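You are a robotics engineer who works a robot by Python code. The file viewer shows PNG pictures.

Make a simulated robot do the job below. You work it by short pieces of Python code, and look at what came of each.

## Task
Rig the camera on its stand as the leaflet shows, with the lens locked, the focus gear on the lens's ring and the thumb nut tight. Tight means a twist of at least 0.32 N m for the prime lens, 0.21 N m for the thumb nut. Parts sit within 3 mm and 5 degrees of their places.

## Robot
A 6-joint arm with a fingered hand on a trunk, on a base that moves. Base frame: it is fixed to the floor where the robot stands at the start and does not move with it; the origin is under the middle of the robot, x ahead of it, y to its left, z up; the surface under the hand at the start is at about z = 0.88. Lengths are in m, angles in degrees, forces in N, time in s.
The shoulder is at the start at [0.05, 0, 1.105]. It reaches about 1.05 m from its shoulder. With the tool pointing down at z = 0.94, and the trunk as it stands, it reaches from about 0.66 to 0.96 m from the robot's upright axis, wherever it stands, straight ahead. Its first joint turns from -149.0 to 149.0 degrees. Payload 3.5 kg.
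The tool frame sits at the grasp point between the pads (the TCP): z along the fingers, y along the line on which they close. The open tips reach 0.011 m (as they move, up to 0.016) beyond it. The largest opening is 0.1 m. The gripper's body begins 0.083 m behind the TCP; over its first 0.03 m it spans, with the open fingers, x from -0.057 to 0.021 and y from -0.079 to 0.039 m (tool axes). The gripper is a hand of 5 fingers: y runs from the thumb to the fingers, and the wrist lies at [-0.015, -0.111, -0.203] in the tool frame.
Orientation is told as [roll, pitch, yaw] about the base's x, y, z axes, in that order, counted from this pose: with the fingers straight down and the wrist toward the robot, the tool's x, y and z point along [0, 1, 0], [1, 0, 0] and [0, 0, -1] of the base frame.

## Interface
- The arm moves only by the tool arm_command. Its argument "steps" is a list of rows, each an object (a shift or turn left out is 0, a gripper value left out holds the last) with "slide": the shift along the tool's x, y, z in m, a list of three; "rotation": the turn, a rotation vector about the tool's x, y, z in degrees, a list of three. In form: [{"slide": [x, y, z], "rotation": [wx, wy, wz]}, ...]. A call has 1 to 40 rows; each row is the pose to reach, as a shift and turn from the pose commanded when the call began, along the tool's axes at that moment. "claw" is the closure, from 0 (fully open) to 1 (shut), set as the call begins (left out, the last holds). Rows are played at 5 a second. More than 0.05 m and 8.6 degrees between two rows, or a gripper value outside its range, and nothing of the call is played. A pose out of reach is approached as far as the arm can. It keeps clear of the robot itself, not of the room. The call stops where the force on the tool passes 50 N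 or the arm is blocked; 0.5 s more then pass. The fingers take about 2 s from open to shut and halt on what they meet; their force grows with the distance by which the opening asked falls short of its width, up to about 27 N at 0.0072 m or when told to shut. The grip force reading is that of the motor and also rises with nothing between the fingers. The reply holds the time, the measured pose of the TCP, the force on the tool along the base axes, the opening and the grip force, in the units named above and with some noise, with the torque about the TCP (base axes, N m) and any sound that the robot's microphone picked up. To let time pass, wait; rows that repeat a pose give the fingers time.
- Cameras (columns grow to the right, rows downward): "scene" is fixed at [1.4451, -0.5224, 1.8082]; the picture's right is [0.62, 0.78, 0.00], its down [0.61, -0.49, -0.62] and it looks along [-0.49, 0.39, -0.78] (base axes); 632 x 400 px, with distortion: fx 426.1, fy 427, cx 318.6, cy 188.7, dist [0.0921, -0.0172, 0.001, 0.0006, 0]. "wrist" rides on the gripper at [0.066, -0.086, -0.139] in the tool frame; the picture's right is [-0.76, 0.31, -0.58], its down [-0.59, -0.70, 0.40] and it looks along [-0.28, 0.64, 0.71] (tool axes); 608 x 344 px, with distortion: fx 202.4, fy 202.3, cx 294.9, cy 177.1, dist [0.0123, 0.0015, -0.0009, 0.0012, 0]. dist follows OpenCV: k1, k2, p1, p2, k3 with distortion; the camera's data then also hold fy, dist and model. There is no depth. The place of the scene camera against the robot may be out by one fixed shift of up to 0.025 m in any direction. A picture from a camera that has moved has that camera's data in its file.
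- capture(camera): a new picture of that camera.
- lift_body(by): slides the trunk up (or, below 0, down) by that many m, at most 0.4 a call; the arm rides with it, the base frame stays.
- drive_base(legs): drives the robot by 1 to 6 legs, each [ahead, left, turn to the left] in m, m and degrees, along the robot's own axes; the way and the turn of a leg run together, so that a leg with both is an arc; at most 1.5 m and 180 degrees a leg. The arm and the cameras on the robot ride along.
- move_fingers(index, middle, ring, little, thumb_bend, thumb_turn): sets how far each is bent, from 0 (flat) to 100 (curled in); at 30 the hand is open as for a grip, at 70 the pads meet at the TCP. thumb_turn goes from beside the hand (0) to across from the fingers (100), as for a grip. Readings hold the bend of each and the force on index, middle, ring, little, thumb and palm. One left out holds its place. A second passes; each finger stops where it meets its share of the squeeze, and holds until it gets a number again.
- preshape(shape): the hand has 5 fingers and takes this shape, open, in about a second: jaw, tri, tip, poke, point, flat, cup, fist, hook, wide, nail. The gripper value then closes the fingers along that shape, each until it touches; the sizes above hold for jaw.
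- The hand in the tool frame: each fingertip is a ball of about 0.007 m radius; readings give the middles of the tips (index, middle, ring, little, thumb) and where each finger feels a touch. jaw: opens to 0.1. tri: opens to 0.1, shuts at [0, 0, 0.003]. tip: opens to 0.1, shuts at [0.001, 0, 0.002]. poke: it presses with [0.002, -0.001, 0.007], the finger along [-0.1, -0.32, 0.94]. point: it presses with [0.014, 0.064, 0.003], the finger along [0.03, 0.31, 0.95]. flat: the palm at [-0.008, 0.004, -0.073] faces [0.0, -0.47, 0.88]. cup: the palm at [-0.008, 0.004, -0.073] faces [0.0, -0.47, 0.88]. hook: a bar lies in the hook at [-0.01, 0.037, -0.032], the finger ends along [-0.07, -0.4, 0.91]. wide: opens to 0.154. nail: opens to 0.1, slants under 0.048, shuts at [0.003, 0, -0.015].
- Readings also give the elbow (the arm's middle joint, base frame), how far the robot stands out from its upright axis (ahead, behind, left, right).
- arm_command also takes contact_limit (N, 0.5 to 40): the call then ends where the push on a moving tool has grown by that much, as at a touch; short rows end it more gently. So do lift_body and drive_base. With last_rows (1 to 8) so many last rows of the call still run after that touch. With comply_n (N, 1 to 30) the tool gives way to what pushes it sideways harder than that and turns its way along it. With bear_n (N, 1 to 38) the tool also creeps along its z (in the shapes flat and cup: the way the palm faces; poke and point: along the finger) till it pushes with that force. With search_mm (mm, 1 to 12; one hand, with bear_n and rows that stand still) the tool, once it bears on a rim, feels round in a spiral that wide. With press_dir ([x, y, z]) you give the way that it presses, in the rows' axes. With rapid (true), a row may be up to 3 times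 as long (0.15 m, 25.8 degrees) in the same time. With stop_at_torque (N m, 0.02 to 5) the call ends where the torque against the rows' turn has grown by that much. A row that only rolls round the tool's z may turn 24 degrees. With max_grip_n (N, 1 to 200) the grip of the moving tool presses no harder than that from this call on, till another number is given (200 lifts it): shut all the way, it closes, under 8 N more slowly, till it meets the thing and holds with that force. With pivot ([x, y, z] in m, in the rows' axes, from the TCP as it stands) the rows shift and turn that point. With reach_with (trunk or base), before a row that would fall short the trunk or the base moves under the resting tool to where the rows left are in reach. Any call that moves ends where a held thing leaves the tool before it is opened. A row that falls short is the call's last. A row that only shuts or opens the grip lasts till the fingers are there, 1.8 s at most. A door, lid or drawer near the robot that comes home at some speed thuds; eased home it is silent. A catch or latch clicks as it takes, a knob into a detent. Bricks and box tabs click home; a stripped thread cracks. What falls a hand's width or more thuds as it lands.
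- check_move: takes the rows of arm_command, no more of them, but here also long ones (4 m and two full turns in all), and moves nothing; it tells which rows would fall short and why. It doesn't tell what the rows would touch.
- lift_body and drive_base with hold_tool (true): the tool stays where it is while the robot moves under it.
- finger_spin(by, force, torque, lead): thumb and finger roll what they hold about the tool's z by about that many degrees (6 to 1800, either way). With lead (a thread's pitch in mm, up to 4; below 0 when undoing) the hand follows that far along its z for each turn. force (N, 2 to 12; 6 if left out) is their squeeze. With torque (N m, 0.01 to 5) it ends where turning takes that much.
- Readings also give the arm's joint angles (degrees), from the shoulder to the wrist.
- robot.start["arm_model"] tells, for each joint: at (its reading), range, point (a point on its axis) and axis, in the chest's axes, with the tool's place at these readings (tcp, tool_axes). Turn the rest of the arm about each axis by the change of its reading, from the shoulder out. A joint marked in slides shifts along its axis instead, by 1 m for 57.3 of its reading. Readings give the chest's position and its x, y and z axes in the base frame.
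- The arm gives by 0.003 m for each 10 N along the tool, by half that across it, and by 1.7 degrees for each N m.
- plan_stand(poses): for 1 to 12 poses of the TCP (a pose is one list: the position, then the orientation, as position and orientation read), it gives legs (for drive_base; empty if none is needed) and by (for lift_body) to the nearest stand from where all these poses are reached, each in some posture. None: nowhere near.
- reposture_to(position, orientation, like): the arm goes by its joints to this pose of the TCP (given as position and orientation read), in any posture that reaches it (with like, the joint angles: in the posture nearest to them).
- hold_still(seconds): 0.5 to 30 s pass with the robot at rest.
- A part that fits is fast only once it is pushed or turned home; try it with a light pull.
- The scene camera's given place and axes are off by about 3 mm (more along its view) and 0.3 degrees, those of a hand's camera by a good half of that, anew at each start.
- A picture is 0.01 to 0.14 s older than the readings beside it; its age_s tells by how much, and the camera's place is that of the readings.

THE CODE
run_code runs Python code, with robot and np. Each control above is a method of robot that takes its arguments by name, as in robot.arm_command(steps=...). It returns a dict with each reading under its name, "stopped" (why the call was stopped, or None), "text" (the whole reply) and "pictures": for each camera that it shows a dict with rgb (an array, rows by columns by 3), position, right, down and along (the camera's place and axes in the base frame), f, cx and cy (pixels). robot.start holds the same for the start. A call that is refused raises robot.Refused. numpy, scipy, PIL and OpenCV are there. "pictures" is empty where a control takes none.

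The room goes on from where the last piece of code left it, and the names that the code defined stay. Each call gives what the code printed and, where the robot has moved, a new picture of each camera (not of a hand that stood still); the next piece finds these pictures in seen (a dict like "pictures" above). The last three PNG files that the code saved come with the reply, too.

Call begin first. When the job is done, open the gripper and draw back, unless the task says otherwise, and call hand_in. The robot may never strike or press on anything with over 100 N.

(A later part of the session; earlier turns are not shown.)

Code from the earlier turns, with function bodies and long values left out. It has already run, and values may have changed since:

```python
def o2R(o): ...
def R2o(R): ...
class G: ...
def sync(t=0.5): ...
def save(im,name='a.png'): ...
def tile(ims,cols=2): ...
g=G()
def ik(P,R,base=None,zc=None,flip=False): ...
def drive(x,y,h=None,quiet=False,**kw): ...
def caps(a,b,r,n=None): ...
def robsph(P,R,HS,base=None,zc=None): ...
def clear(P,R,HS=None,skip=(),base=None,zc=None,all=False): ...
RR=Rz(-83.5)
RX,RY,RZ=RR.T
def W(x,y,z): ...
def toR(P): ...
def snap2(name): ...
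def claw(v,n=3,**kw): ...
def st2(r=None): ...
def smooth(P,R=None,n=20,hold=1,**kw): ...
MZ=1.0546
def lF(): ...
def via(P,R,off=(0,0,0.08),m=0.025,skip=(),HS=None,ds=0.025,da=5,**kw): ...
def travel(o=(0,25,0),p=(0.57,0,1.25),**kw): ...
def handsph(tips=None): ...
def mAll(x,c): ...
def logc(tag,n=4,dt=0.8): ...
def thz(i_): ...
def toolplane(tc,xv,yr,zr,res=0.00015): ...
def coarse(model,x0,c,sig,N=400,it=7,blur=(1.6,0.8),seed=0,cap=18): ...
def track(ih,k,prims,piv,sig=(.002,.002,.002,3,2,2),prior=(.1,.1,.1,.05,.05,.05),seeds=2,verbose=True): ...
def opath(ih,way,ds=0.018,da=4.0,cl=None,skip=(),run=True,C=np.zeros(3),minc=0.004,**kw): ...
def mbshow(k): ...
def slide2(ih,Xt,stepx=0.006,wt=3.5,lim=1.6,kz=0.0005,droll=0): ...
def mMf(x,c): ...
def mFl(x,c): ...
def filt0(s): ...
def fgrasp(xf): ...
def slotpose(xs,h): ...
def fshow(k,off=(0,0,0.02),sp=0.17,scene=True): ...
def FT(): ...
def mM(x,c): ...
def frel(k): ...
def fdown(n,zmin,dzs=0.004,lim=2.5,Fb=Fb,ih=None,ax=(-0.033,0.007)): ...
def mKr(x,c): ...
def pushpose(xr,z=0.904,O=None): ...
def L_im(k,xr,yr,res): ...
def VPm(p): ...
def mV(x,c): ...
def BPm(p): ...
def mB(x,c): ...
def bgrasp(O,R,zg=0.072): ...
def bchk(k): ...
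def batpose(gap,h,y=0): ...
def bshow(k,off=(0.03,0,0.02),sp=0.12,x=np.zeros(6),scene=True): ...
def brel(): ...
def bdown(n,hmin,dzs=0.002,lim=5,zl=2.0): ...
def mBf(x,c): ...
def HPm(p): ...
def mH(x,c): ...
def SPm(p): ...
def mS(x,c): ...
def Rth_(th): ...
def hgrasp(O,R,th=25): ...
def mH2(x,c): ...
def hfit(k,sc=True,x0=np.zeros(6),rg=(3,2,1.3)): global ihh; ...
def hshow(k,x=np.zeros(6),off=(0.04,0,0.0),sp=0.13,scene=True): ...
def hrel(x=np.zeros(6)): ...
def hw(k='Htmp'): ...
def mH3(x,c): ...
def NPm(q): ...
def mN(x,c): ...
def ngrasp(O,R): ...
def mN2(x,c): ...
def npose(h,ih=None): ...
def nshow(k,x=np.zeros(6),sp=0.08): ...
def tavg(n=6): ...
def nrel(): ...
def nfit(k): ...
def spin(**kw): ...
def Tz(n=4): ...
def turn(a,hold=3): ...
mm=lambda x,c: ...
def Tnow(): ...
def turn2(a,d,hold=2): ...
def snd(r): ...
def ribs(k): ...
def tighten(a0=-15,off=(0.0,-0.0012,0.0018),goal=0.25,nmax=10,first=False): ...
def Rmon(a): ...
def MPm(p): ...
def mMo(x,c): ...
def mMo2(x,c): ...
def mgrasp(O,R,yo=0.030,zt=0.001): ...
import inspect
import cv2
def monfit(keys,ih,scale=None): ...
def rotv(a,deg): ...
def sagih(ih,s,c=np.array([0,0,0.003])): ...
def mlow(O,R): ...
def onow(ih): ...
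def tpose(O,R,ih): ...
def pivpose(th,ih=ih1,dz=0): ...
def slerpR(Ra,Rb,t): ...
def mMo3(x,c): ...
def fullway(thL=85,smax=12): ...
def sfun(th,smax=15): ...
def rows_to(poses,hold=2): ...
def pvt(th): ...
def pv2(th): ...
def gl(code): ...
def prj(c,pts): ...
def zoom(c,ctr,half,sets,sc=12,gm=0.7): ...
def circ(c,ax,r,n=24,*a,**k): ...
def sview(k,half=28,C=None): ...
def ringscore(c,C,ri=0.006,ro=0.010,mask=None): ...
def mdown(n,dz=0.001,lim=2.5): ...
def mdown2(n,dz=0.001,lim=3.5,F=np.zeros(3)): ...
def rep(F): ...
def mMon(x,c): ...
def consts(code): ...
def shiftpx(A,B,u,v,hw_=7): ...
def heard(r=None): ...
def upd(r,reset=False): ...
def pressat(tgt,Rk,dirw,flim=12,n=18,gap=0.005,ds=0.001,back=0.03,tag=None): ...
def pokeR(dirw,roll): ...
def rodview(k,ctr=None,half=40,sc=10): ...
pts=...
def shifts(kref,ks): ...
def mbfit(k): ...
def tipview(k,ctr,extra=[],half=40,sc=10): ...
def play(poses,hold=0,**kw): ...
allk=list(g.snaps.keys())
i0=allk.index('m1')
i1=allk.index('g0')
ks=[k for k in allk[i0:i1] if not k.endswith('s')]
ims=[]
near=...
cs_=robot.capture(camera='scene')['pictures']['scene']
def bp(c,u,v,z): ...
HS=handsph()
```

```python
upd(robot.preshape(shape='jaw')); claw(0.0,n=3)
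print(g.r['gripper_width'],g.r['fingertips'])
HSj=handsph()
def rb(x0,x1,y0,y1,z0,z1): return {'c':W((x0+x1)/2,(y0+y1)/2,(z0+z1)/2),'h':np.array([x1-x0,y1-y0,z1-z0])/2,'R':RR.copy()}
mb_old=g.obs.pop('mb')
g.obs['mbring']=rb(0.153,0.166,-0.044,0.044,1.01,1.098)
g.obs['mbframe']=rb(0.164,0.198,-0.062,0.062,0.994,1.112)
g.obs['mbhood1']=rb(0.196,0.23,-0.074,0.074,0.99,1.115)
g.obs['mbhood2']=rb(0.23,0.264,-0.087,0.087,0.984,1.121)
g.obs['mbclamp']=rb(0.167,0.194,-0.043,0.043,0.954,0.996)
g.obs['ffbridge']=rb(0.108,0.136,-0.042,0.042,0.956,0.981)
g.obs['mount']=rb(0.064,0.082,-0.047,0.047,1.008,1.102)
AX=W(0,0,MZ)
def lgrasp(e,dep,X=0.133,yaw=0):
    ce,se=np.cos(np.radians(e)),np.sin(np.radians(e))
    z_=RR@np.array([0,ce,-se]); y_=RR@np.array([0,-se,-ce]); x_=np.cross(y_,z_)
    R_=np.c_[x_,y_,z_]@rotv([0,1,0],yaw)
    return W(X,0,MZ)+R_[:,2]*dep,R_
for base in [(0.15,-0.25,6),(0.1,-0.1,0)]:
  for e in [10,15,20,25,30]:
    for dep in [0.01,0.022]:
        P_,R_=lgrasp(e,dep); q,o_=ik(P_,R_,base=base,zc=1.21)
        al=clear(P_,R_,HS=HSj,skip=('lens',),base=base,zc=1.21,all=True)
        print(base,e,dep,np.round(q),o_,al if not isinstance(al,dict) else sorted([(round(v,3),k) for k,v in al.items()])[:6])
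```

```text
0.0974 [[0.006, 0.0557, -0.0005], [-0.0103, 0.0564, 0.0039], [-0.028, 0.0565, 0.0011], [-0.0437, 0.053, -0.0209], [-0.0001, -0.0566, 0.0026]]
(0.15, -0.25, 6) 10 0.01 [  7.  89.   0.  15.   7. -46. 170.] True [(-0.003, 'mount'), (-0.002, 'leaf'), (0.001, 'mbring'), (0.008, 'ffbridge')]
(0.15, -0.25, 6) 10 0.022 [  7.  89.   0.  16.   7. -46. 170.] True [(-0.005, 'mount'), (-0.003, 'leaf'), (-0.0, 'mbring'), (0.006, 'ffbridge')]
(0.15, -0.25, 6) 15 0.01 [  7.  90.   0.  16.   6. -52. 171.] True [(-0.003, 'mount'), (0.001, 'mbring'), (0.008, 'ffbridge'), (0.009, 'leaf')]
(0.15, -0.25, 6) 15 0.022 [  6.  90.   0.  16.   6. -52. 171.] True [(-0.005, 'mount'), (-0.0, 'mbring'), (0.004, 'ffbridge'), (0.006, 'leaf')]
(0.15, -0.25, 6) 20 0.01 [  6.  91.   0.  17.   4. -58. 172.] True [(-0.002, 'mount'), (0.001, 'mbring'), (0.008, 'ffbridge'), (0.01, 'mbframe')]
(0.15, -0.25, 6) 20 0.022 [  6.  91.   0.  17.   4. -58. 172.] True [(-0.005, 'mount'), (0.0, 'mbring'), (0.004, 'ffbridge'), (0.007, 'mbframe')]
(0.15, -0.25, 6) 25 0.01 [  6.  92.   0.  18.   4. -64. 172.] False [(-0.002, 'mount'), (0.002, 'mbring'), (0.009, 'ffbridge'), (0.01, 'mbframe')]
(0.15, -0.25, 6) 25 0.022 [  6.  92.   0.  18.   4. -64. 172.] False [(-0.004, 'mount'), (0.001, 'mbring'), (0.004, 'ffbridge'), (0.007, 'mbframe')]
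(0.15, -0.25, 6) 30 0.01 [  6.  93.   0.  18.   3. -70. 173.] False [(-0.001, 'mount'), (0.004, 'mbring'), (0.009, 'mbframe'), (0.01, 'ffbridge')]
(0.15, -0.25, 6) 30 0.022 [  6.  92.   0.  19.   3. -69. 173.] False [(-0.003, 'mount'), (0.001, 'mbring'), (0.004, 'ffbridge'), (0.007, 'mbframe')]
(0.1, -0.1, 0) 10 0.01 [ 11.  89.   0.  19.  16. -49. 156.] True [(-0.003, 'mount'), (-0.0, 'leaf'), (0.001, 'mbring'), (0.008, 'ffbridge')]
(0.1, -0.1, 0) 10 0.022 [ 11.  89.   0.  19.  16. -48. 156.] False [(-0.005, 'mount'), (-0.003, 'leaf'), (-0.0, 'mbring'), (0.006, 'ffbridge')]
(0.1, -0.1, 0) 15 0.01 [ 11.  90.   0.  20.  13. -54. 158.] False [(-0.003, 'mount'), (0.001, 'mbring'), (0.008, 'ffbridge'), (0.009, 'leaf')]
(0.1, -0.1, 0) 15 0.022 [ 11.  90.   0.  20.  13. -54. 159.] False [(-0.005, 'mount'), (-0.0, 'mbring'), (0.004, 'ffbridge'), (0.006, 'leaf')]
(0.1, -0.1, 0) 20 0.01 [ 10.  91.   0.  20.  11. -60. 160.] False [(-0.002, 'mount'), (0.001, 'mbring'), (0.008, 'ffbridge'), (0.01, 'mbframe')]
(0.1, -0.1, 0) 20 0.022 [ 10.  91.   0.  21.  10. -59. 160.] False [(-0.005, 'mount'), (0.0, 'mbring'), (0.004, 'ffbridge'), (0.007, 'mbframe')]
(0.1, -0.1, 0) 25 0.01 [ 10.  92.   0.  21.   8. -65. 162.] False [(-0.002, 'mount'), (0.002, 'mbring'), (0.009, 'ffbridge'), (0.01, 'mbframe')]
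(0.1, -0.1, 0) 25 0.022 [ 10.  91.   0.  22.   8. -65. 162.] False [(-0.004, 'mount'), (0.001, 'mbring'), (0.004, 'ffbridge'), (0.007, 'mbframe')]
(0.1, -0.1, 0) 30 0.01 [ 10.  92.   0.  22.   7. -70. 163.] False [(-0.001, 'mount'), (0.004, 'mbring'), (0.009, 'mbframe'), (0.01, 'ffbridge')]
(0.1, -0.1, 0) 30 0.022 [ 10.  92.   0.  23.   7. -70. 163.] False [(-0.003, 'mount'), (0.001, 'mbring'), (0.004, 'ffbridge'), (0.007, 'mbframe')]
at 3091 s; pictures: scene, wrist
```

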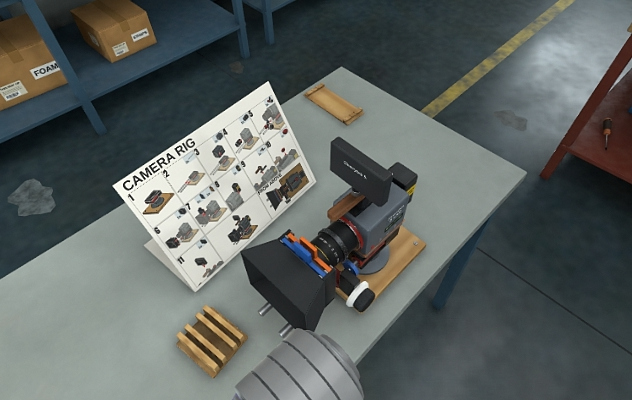

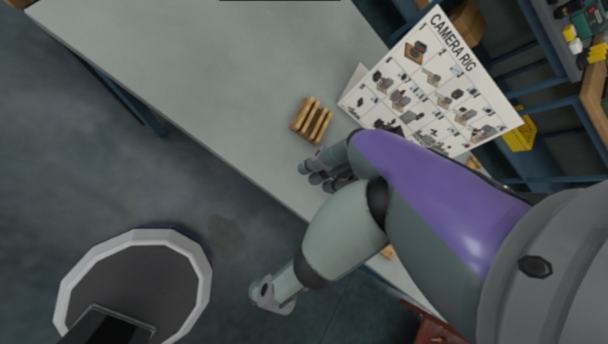

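```python
for w_ in [(1.95,0.3,-173.5),(1.78,0.66,-145),(1.42,0.92,-110),(0.85,0.92,-83.5),(0.13,0.93,-49),(-0.1,0.45,-15),(-0.05,-0.08,0)]:
    drive(*w_,quiet=True)
    print(g.r['robot x, y, heading'],g.r['stopped'],g.P)
    if g.r['stopped']: break
sync()
for base in [(0.17,-0.08,0),(0.16,0.0,-8),(0.18,-0.15,0)]:
  for e in [22,26,30]:
        P_,R_=lgrasp(e,0.016); q,o_=ik(P_,R_,base=base,zc=1.21)
        al=clear(P_,R_,HS=HSj,skip=('lens','mount','mbring'),base=base,zc=1.21,all=True)
        q2_,_=ik(P_-R_[:,2]*0.09,R_,base=base,zc=1.21)
        print(base,e,np.round(q),o_,np.round(q2_),al)
```

```text
[1.953, 0.2946, -173.4] None [1.3859 0.233  1.2507]
[1.78, 0.657, -144.6] None [1.3159 0.3283 1.2509]
[1.4253, 0.9124, -110.1] None [1.2308 0.3727 1.2508]
[0.8373, 0.9113, -82.6] None [0.9077 0.3485 1.2501]
[0.1235, 0.9298, -48.1] None [0.5053 0.5056 1.2513]
[-0.0877, 0.454, -13.2] None [0.4656 0.3246 1.2511]
[-0.0504, -0.0669, 0.5] None [ 0.5206 -0.0636  1.2513]
(0.17, -0.08, 0) 22 [ 13.  91.   0.  17.  11. -62. 158.] True [ 15.  94.   0.  13.  12. -66. 156.] {'ffbridge': 0.006, 'mbframe': 0.008, 'cam': 0.013, 'rod1': 0.016}
(0.17, -0.08, 0) 26 [ 12.  92.   0.  18.   9. -66. 159.] True [ 14.  95.   0.  14.  10. -70. 158.] {'ffbridge': 0.006, 'mbframe': 0.008, 'cam': 0.013, 'rod1': 0.015}
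(0.17, -0.08, 0) 30 [ 12.  92.   0.  19.   8. -71. 160.] True [ 14.  96.   0.  15.   8. -75. 159.] {'ffbridge': 0.007, 'mbframe': 0.008, 'cam': 0.013, 'rod1': 0.014}
(0.16, 0.0, -8) 22 [ 10.  91.   0.  19.  14. -63. 153.] True [ 12.  94.   0.  15.  15. -66. 151.] {'ffbridge': 0.006, 'mbframe': 0.008, 'cam': 0.013, 'rod1': 0.016}
(0.16, 0.0, -8) 26 [  9.  92.   0.  20.  11. -67. 154.] False [ 12.  95.   0.  16.  12. -71. 152.] {'ffbridge': 0.006, 'mbframe': 0.008, 'cam': 0.013, 'rod1': 0.015}
(0.16, 0.0, -8) 30 [  9.  92.   0.  20.   9. -71. 155.] False [ 11.  96.   0.  16.  10. -75. 154.] {'ffbridge': 0.007, 'mbframe': 0.008, 'cam': 0.013, 'rod1': 0.014}
(0.18, -0.15, 0) 22 [  8.  91.   0.  16.   8. -61. 164.] True [  9.  94.   0.  11.   9. -65. 162.] {'ffbridge': 0.006, 'mbframe': 0.008, 'cam': 0.013, 'rod1': 0.016}
(0.18, -0.15, 0) 26 [  7.  92.   0.  17.   7. -66. 165.] True [  9.  95.   0.  12.   7. -70. 164.] {'ffbridge': 0.006, 'mbframe': 0.008, 'cam': 0.013, 'rod1': 0.015}
(0.18, -0.15, 0) 30 [  7.  92.   0.  17.   6. -70. 165.] True [  9.  96.   0.  13.   6. -74. 164.] {'ffbridge': 0.007, 'mbframe': 0.008, 'cam': 0.013, 'rod1': 0.014}
at 3123 s; pictures: scene, wrist
```

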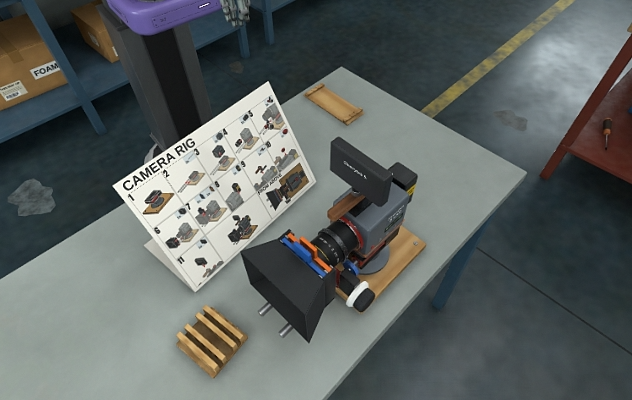

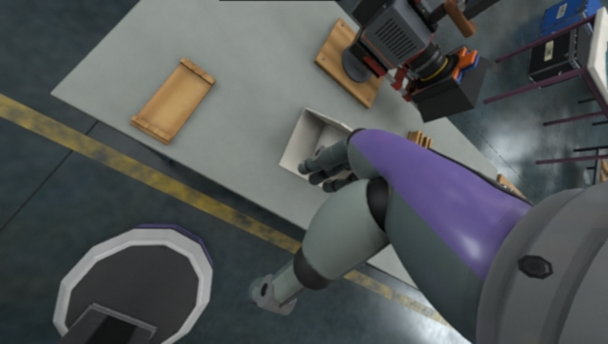

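```python
PL,RL=lgrasp(26,0.016)
Phi=np.array([0.74,-0.21,1.31])
print(np.round(ik(Phi,RL)[0]),ik(Phi,RL)[1],clear(Phi,RL))
r=smooth(np.array([0.68,-0.10,1.30]),o2R([0,-15,0]),n=16,hold=0)
r=via(Phi,RL,off=(0,0,0.02),m=0.04)
st2(); print(g.r['joint angles'],g.r['chest position'])
```

```text
[ 14. 116.   0.  12.   9. -90. 162.] True (0.09899451606475076, 'leaf')
3134.1 [ 0.742  -0.2099  1.3091] [-0.1, -0.6, 0.0] [0.0, 0.01, -0.03] [0.0, 0.1, 0.0, 0.0, 0.0, 0.0] []
[13.7, 115.7, 0.0, 12.0, 8.8, -90.0, 162.3] [-0.0467, -0.0673, 1.1996]
at 3134 s; pictures: scene, wrist
```

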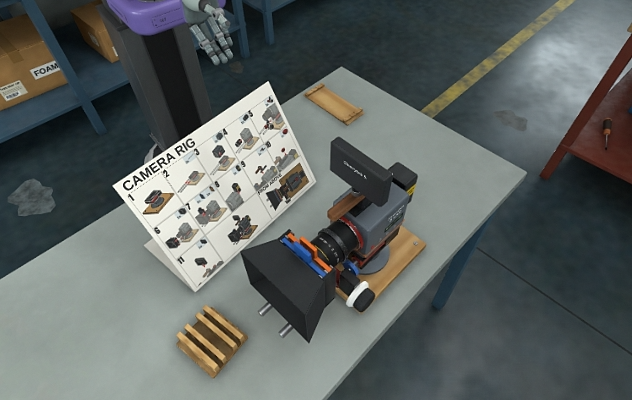

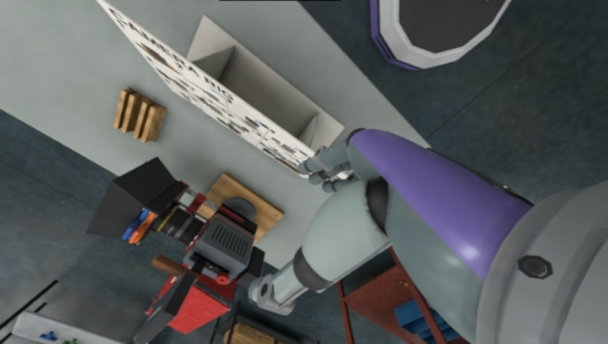

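```python
r=robot.drive_base(legs=[[0.215,-0.045,0]]); upd(r,True)
print(r['stopped'],r['robot x, y, heading'],r['position'],r['stands out'])
r=robot.lift_body(by=0.012); upd(r,True); print(r['chest position'],r['trunk travel left (down, up)'])
sync()
Pr=PL-RL[:,2]*0.10
wp=[np.array([Pr[0]-0.02,Pr[1],1.28]),Pr+[-0.01,0,0.10],Pr,PL-RL[:,2]*0.06,PL-RL[:,2]*0.03,PL]
prev=g.cP
for p_ in wp:
    for t_ in (0.5,1):
        pp=prev+(p_-prev)*t_
        print(np.round(toR(pp),3),np.round(ik(pp,RL)[0]),clear(pp,RL,HS=HSj,skip=('lens','mount','mbring')),'leaf',clear(pp,RL,HS=HSj,skip=tuple(k for k in g.obs if k!='leaf'))[0].round(3))
    prev=p_
print(robot.check_move(steps=rows_to([(p_,RL) for p_ in wp]+[(W(0.133,0,MZ)+rotv(RX,-8)@(PL-W(0.133,0,MZ)),rotv(RX,-8)@RL)],0))['text'])
```

```text
None [0.1683, -0.1148, 0.5] [0.9555, -0.2562, 1.3106] [0.826, 0.327, 0.31, 0.31]
[0.1692, -0.1127, 1.214] [-0.708, 0.002]
Traceback (most recent call last):
  File "code450", line 11, in <module>
    print(np.round(toR(pp),3),np.round(ik(pp,RL)[0]),clear(pp,RL,HS=HSj,skip=('lens','mount','mbring')),'leaf',clear(pp,RL,HS=HSj,skip=tuple(k for k in g.obs if k!='leaf'))[0].round(3))
                                                                                                               ^^^^^^^^^^^^^^^^^^^^^^^^^^^^^^^^^^^^^^^^^^^^^^^^^^^^^^^^^^^^^^^^^^^^^^
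AttributeError: 'float' object has no attribute 'round'
at 3137 s; pictures: scene, wrist
```

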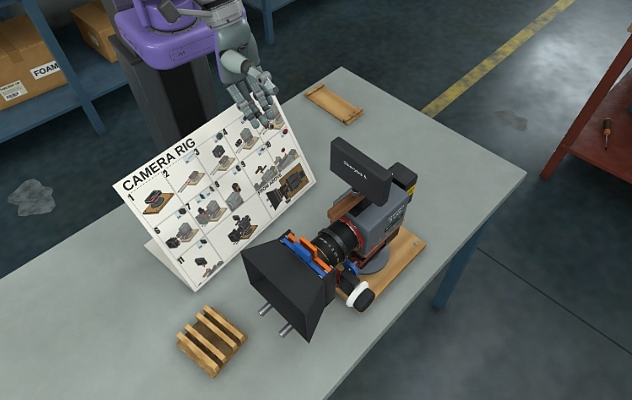

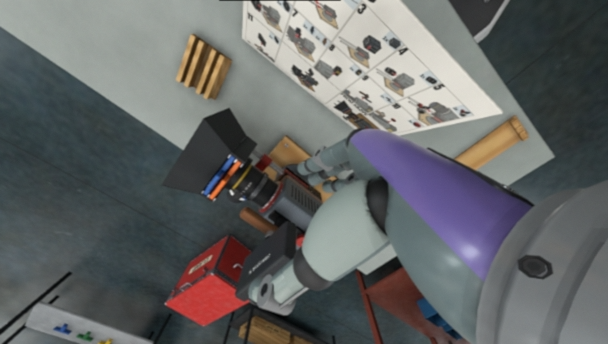

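```python
prev=g.cP
for p_ in wp:
    for t_ in (0.5,1):
        pp=prev+(p_-prev)*t_
        print(np.round(toR(pp),3),np.round(ik(pp,RL)[0]),clear(pp,RL,HS=HSj,skip=('lens','mount','mbring')),'leaf',round(clear(pp,RL,HS=HSj,skip=tuple(k for k in g.obs if k!='leaf'))[0],3))
    prev=p_
print(robot.check_move(steps=rows_to([(p_,RL) for p_ in wp]+[(W(0.133,0,MZ)+rotv(RX,-8)@(PL-W(0.133,0,MZ)),rotv(RX,-8)@RL)],0))['text'])
o=g.obs['leaf']; print([np.round(o['c']+o['R']@(o['h']*[sx,sy,0]),3) for sx in(-1,1) for sy in (-1,1)])
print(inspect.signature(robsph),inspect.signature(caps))
```

```text
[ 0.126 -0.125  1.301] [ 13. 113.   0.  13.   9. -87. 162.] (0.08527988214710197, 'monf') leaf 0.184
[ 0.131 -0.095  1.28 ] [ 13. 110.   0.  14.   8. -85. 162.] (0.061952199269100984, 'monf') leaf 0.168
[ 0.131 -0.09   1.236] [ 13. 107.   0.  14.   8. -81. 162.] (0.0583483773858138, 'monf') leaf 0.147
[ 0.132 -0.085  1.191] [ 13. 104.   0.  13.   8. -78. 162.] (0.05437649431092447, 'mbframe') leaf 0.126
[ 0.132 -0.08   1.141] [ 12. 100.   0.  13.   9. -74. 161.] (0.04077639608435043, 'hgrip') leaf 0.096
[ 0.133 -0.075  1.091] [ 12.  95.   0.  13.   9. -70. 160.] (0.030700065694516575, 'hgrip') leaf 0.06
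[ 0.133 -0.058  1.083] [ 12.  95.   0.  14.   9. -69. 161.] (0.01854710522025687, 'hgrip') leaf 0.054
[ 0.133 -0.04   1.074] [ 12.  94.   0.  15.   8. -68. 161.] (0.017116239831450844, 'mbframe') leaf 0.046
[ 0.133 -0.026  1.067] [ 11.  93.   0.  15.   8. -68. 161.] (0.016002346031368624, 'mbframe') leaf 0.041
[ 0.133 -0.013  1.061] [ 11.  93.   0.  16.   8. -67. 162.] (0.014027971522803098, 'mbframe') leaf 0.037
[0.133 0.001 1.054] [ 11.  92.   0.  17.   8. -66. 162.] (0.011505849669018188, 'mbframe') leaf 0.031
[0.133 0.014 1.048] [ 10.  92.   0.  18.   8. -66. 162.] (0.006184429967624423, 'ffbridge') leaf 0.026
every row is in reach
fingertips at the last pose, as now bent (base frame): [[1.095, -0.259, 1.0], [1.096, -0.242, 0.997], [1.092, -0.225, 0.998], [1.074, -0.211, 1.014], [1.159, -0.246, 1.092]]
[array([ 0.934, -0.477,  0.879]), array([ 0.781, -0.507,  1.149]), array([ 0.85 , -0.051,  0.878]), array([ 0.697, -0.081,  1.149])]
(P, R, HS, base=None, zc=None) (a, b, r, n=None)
at 3137 s; pictures: scene, wrist
```

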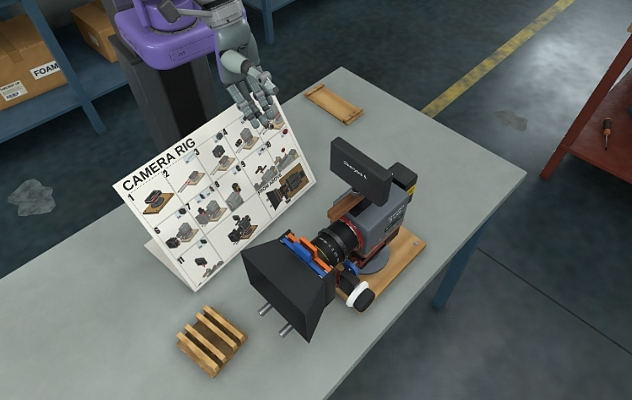

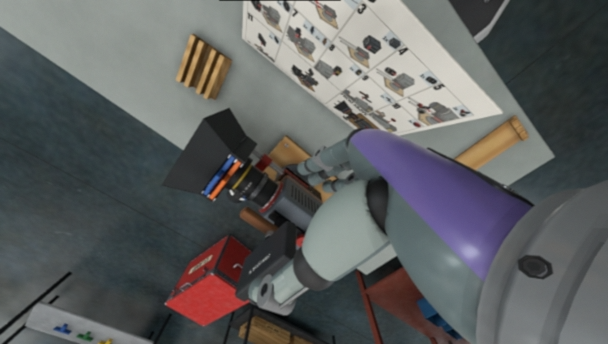

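```python
smooth(wp[0],RL,n=8,hold=0)
smooth(wp[1],RL,n=10,hold=0)
smooth(wp[2],RL,n=14,hold=2)
st2(); snap2('D1'); print(g.r['joint angles'],g.r['chest position'])
pts['leafTop']=(268,84,7); pts['leafL']=(115,186,7)
shifts('C13s',['D1s'])
def lview(k,half=70,sc=6):
    sets=[(circ(W(x_,0,MZ),RX,r_,48),col) for x_,r_,col in [(0.1105,0.041,(0,255,0)),(0.1535,0.0437,(0,255,255)),(0.082,0.047,(255,255,0)),(0.139,0.036,(255,0,255))]]
    return tile([zoom(g.snaps[kk],W(0.125,-0.02,MZ),half,sets,sc=sc) for kk in (k,k+'s')],2)
save(lview('D1'),'a.png')
```

```text
3145.0 [ 1.0368 -0.2573  1.0916] [-0.06, -0.27, -0.13] [0.01, 0.03, -0.01] [0.1, 0.0, 0.1, 0.0, 0.0, 0.0] []
[12.4, 95.5, 0.0, 12.6, 8.7, -69.8, 160.5] [0.1694, -0.1127, 1.2139]
D1s    hoodL +0.00,+0.00 | hoodR -0.00,+0.02 | rodL -0.16,+0.09 | rodR +0.02,-0.02 | knob -0.04,+0.03 | gear +0.00,+0.00 | blue -0.01,-0.02 | plate -0.04,+0.04 | leafTop +0.01,-0.05 | leafL +0.02,-0.01
at 3146 s; pictures: scene, wrist, a.png
```

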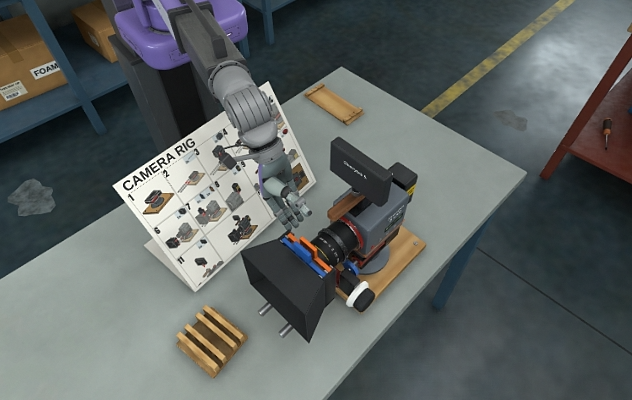

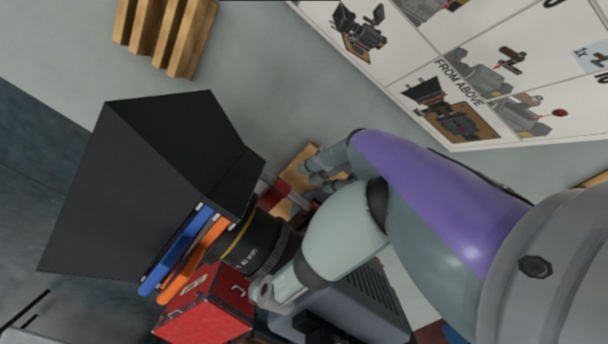

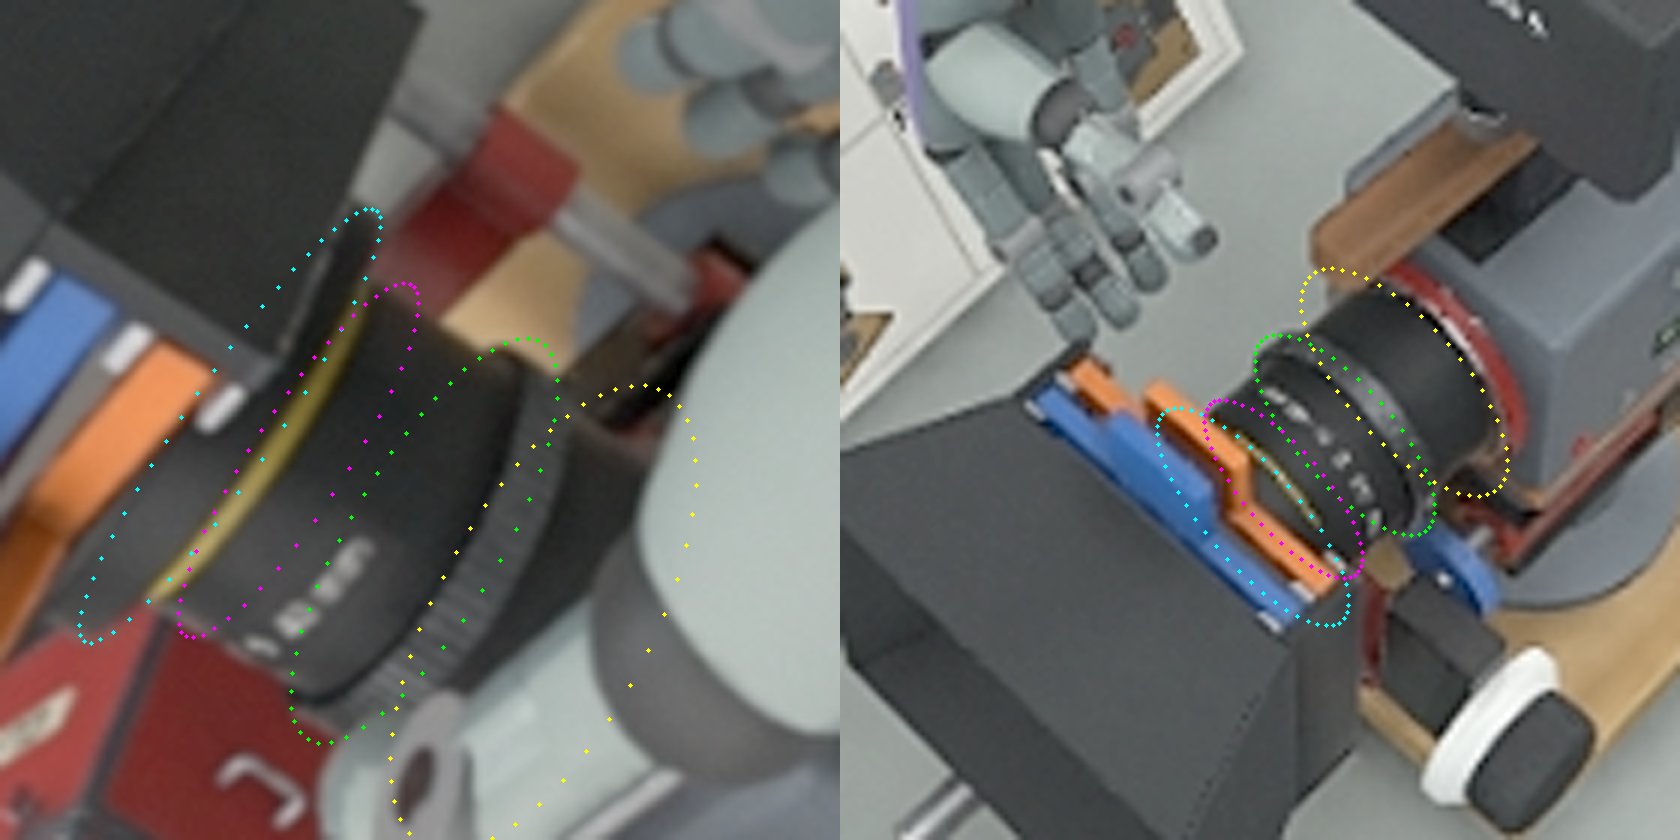

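```python
claw(0.04,n=3)
PL,RL=lgrasp(26,0.016,X=0.1335)
for back in [0.06,0.03,0.0]:
    r=smooth(PL-RL[:,2]*back,RL,n=10,hold=3,contact_limit=3)
    st2(); print(np.round(toR(g.P),4),r['stopped'])
    if r['stopped'] or max(g.r['finger forces'])>0.6: break
snap2('D2'); shifts('C13s',['D2s'])
save(lview('D2'),'a.png')
```

```text
3149.4 [ 1.0739 -0.255   1.0723] [-0.01, 0.22, -0.29] [-0.01, -0.02, 0.03] [0.0, 0.0, 0.1, 0.1, 0.1, 0.0] []
[ 0.133  -0.0391  1.0723] None
3152.2 [ 1.1003 -0.2527  1.0615] [0.45, -0.2, -0.25] [0.03, -0.03, 0.0] [0.0, 0.1, 0.0, 0.0, 0.0, 0.0] []
[ 0.1337 -0.0126  1.0615] None
3155.0 [ 1.1266 -0.2492  1.0467] [0.1, -0.07, -0.14] [-0.01, -0.02, -0.02] [0.0, 0.1, 0.1, 0.0, 0.1, 0.1] []
[0.1332 0.0139 1.0467] None
D2s    hoodL +0.01,+0.01 | hoodR +0.00,+0.01 | rodL +0.00,+0.00 | rodR +0.02,-0.03 | knob -0.02,+0.02 | gear -0.03,-0.01 | blue -0.03,-0.05 | plate -0.04,+0.06 | leafTop     --      | leafL +0.01,-0.00
at 3156 s; pictures: scene, wrist, a.png
```

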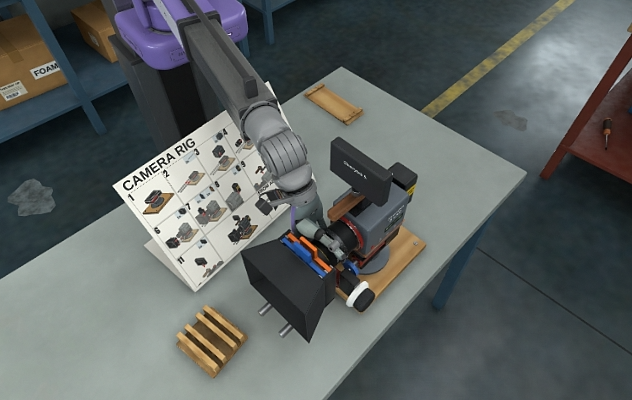

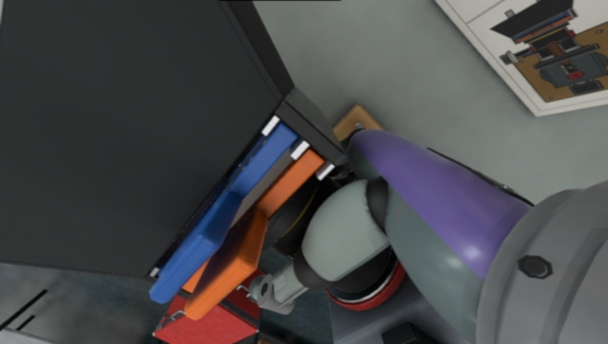

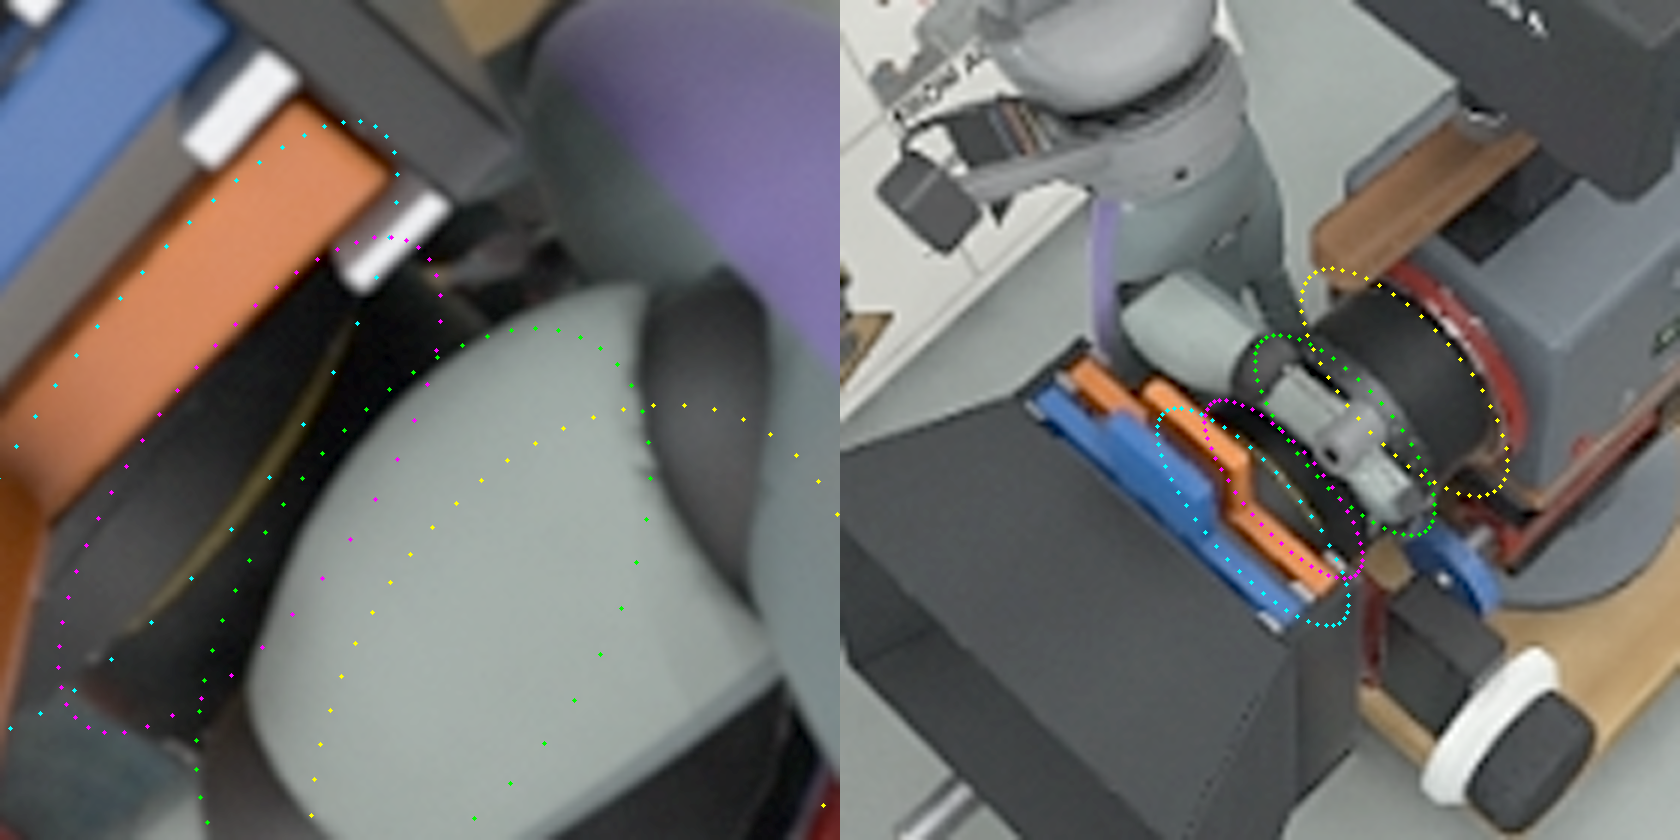

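```python
AXp=W(0.133,0,MZ)
def wrench(n=6):
    Fs=[];Ts=[];Ps=[];Rs=[]
    for i in range(n):
        r=robot.hold_still(seconds=0.5); upd(r)
        Fs.append(r.get('mean force',r['contact_force'])); Ts.append(r['torque']); Ps.append(g.P); Rs.append(g.R)
    return np.mean(Fs,0),np.mean(Ts,0),np.mean(Ps,0),Rs[-1]
F00,T00,Pm_,_=wrench(14); print(F00,T00)
def lrep(n=6):
    F_,T_w,Pm,Rm_=wrench(n); F_=F_-F00; T_w=T_w-T00
    Tax=(T_w+np.cross(Pm-AXp,F_))@RX
    zr=RR.T@Rm_[:,2]
    print('e %.1f'%np.degrees(np.arctan2(-zr[2],zr[1])),'P',np.round(toR(Pm),4),'F',np.round(RR.T@F_,1),'Tax %.3f'%Tax,'Tyz',np.round((RR.T@T_w)[1:],2),g.r['finger forces'],g.r['gripper_width'])
    return RR.T@F_,Tax
claw(0.2,n=4); lrep(2)
claw(1.0,n=10,max_grip_n=24); F,Tax=lrep(4)
print(g.r['fingertips'],g.r.get('touch'))
snap2('D3')
```

```text
[-0.0714  0.0157  0.0829] [ 0.0079  0.0086 -0.0057]
e 26.0 P [0.1333 0.0139 1.0467] F [-0.1 -0.1 -0.5] Tax 0.013 Tyz [-0.03  0.02] [0.3, 0.0, 0.1, 0.0, 0.1, 0.0] 0.0805
e 25.9 P [0.1336 0.0151 1.0462] F [ 0.6 -0.3 -3.7] Tax 0.068 Tyz [-0.08 -0.04] [21.6, 7.2, 3.2, 0.0, 23.6, 0.0] 0.0574
[[0.0058, 0.0408, 0.0035], [-0.0111, 0.0307, 0.0031], [-0.0276, 0.0386, 0.0009], [-0.0429, 0.0489, -0.0172], [0.0, -0.0338, 0.003]] [[0.0064, 0.0319, -0.0202], [-0.0111, 0.0297, -0.0063], [-0.0281, 0.0354, -0.0174], None, [-0.0004, -0.0313, -0.0033]]
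at 3172 s; pictures: scene, wrist
```

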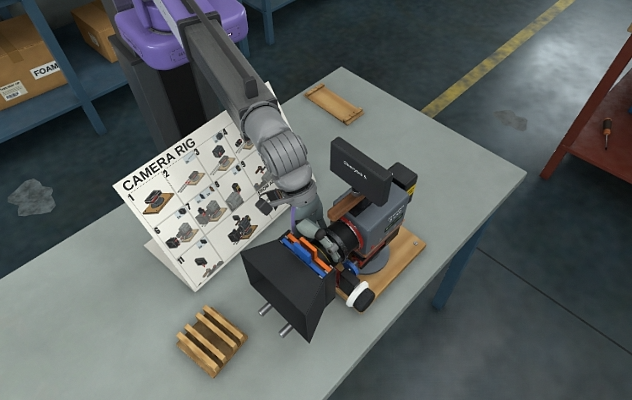

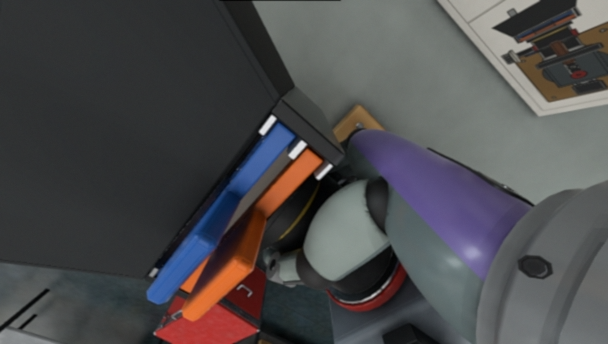

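```python
g.tw=0
def ltw(dphi,F,k=0.00012):
    Q=rotv(RX,-dphi); sh=RR@np.clip(np.array(F)*k*(np.abs(F)>1.0),-0.0005,0.0005)
    P_=g.cP+(Q-np.eye(3))@(g.P-AXp)+sh
    play([(P_,Q@g.cR)],hold=2); g.tw+=dphi
    print('tw %.1f'%g.tw,end=' ')
    return lrep(4)
for i in range(8):
    F,Tax=ltw(0.7,F)
    if Tax>0.40 or np.linalg.norm(F)>10: break
snap2('D4')
```

```text
tw 0.7 e 26.2 P [0.1338 0.015  1.0461] F [ 0.7  2.8 -2.3] Tax 0.246 Tyz [-0.03 -0.09] [19.3, 7.1, 3.3, 0.0, 23.2, 0.0] 0.0574
tw 1.4 e 26.8 P [0.1338 0.0152 1.046 ] F [-0.  -0.6 -3. ] Tax 0.363 Tyz [-0.03 -0.1 ] [19.9, 7.6, 3.7, 0.0, 21.0, 0.0] 0.0577
tw 2.1 e 27.7 P [0.1352 0.0151 1.0457] F [ 1.8  2.3 -0.2] Tax 0.334 Tyz [-0.08 -0.04] [17.7, 6.5, 2.8, 0.0, 20.5, 0.0] 0.0572
tw 2.8 e 28.2 P [0.1351 0.0152 1.0455] F [ 0.8  3.3 -1.9] Tax 0.338 Tyz [-0.05 -0.03] [17.2, 6.9, 2.9, 0.0, 20.3, 0.1] 0.0571
tw 3.5 e 28.7 P [0.1351 0.0154 1.0452] F [ 2.   1.4 -1.8] Tax 0.376 Tyz [-0.07  0.01] [18.0, 6.9, 3.1, 0.0, 19.5, 0.0] 0.0571
tw 4.2 e 29.6 P [0.1347 0.0144 1.0444] F [-1.1  2.  -2.9] Tax 0.432 Tyz [-0.09 -0.07] [17.8, 7.7, 3.7, 0.0, 19.3, 0.0] 0.0575
at 3189 s; pictures: scene, wrist
```

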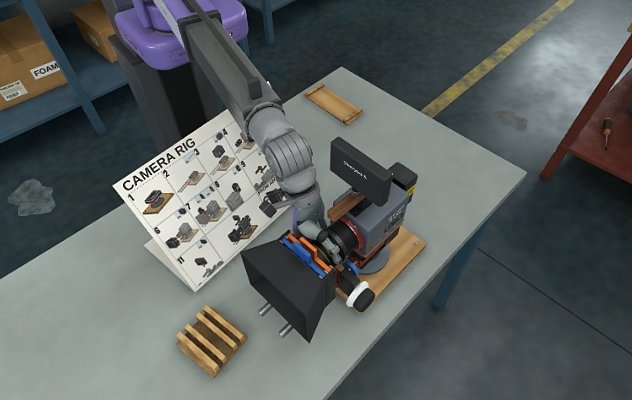

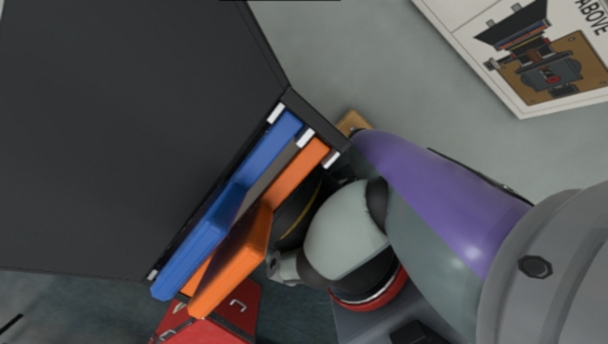

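```python
F,Tax=lrep(8)
def unroll(k,r_,xr,ar,res=0.00015):
    c=g.snaps[k]; xs=np.arange(xr[0],xr[1],res); an=np.radians(np.arange(ar[0],ar[1],np.degrees(res/r_)))
    X_,A_=np.meshgrid(xs,an[::-1])
    P_=W(0,0,0)+np.stack([X_,r_*np.cos(A_),MZ+r_*np.sin(A_)],-1)@RR.T
    uv=prj(c,P_.reshape(-1,3)).reshape(X_.shape+(2,)).astype(np.float32)
    im=cv2.remap(c['rgb'],uv[...,0],uv[...,1],cv2.INTER_CUBIC)
    im=(255*(im/255.)**0.55).astype(np.uint8).copy()
    for a in range(int(np.ceil(ar[0]/10)*10),int(ar[1]),10):
        y_=int((ar[1]-a)/np.degrees(res/r_)); cv2.line(im,(0,y_),(25,y_),(0,255,0),1); cv2.putText(im,str(a),(2,y_-2),0,0.4,(0,255,0),1)
    cv2.putText(im,k,(60,20),0,0.6,(255,0,0),2)
    return im
save(tile([unroll(k,0.037,(0.095,0.155),(-10,130)) for k in ['D1s','D2s','D3s','D4s']],4),'a.png')
save(tile([unroll(k,0.039,(0.066,0.125),(70,190)) for k in ['D2','D3','D4']],3),'b.png')
```

```text
e 29.7 P [0.1347 0.0144 1.0444] F [-1.6  2.2 -3.1] Tax 0.414 Tyz [-0.09 -0.08] [17.8, 7.6, 3.6, 0.0, 19.4, 0.1] 0.0575
at 3193 s; pictures: scene, wrist, a.png, b.png
```

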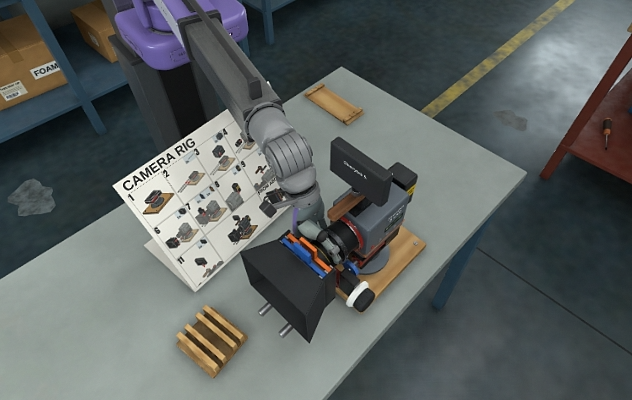

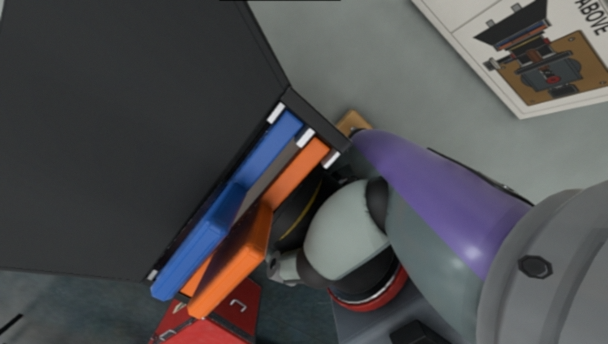

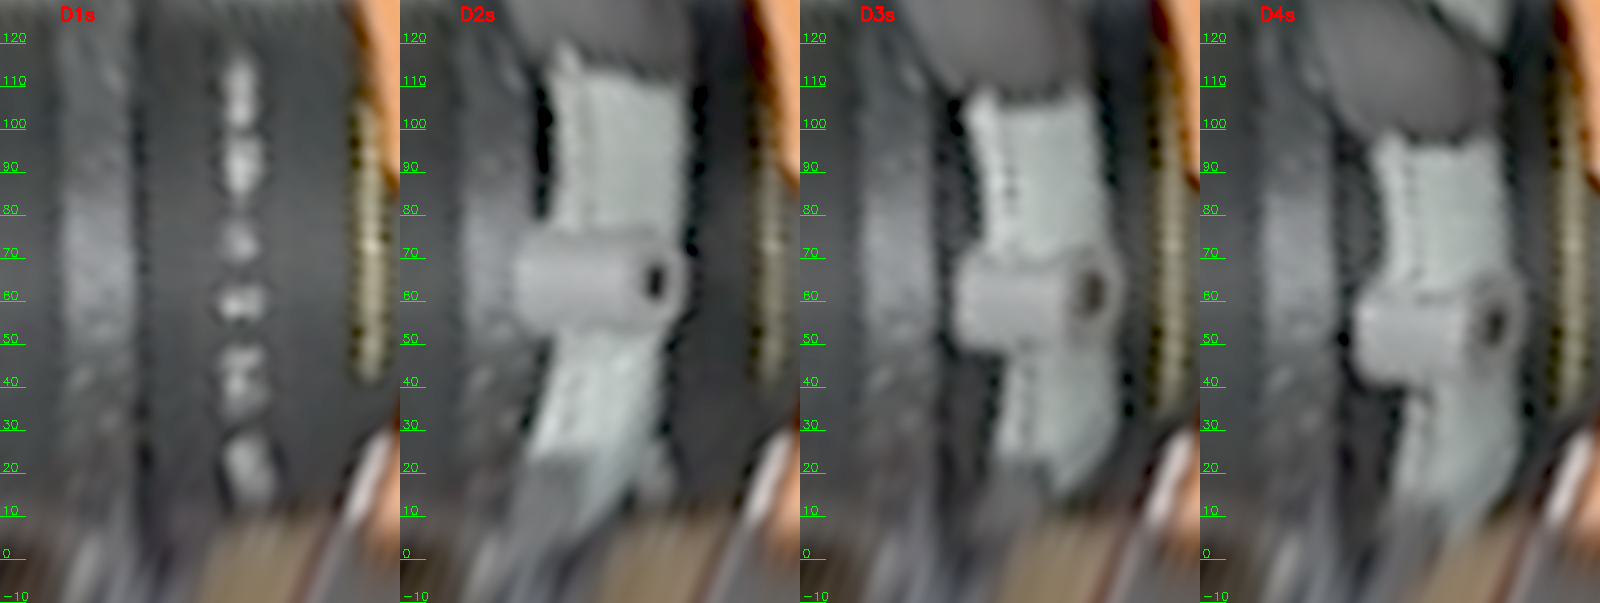

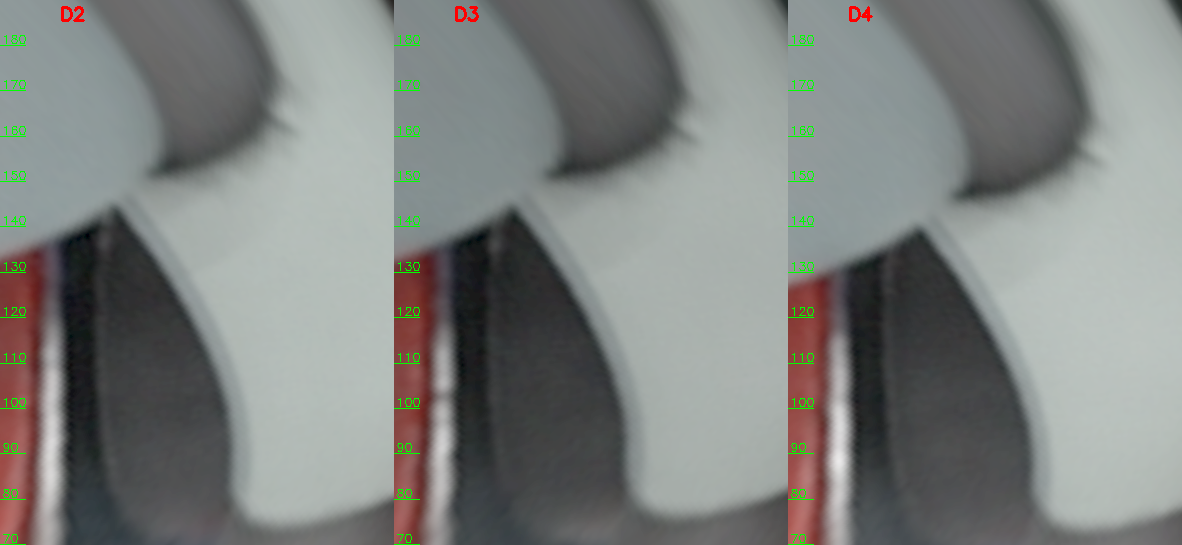

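```python
for i in range(6):
    dphi=0.4 if Tax<0.42 else 0.0
    F,Tax=ltw(dphi,F,k=0.00013)
    if (Tax>0.41 and np.linalg.norm(F)<2.2) or Tax>0.50: break
F,Tax=lrep(8)
print(g.sounds)
```

```text
tw 4.6 e 29.7 P [0.1348 0.0144 1.0444] F [-2.   1.4 -2.2] Tax 0.396 Tyz [-0.09 -0.07] [17.8, 7.0, 3.8, 0.0, 19.3, 0.1] 0.0571
tw 5.0 e 30.2 P [0.1345 0.0146 1.0441] F [ 1.8  1.7 -2. ] Tax 0.428 Tyz [-0.1  -0.03] [17.9, 6.6, 3.8, 0.1, 19.5, 0.0] 0.0571
tw 5.0 e 30.1 P [0.1348 0.0145 1.0441] F [-0.8  1.6 -1.7] Tax 0.424 Tyz [-0.03 -0.15] [17.9, 6.6, 4.0, 0.0, 19.7, 0.0] 0.0571
tw 5.0 e 30.3 P [0.1339 0.0161 1.0443] F [-0.1  0.4 -0.1] Tax 0.327 Tyz [-0.07 -0.07] [17.4, 6.1, 3.3, 0.1, 19.5, 0.0] 0.057
tw 5.4 e 30.7 P [0.1338 0.0164 1.0442] F [ 0.4 -0.  -2.4] Tax 0.360 Tyz [-0.11 -0.03] [19.1, 6.6, 4.1, 0.0, 19.7, 0.0] 0.057
tw 5.8 e 31.0 P [0.1338 0.0164 1.0439] F [ 0.6  0.1 -0. ] Tax 0.354 Tyz [-0.09 -0.04] [17.6, 6.0, 3.1, 0.0, 19.9, 0.0] 0.057
e 31.0 P [0.1338 0.0164 1.0439] F [ 0.5 -0.1 -0. ] Tax 0.350 Tyz [-0.08 -0.04] [17.7, 6.0, 3.1, 0.0, 19.8, 0.1] 0.0572
[(2827.3, ['heard: snap'])]
at 3214 s; pictures: scene, wrist
```

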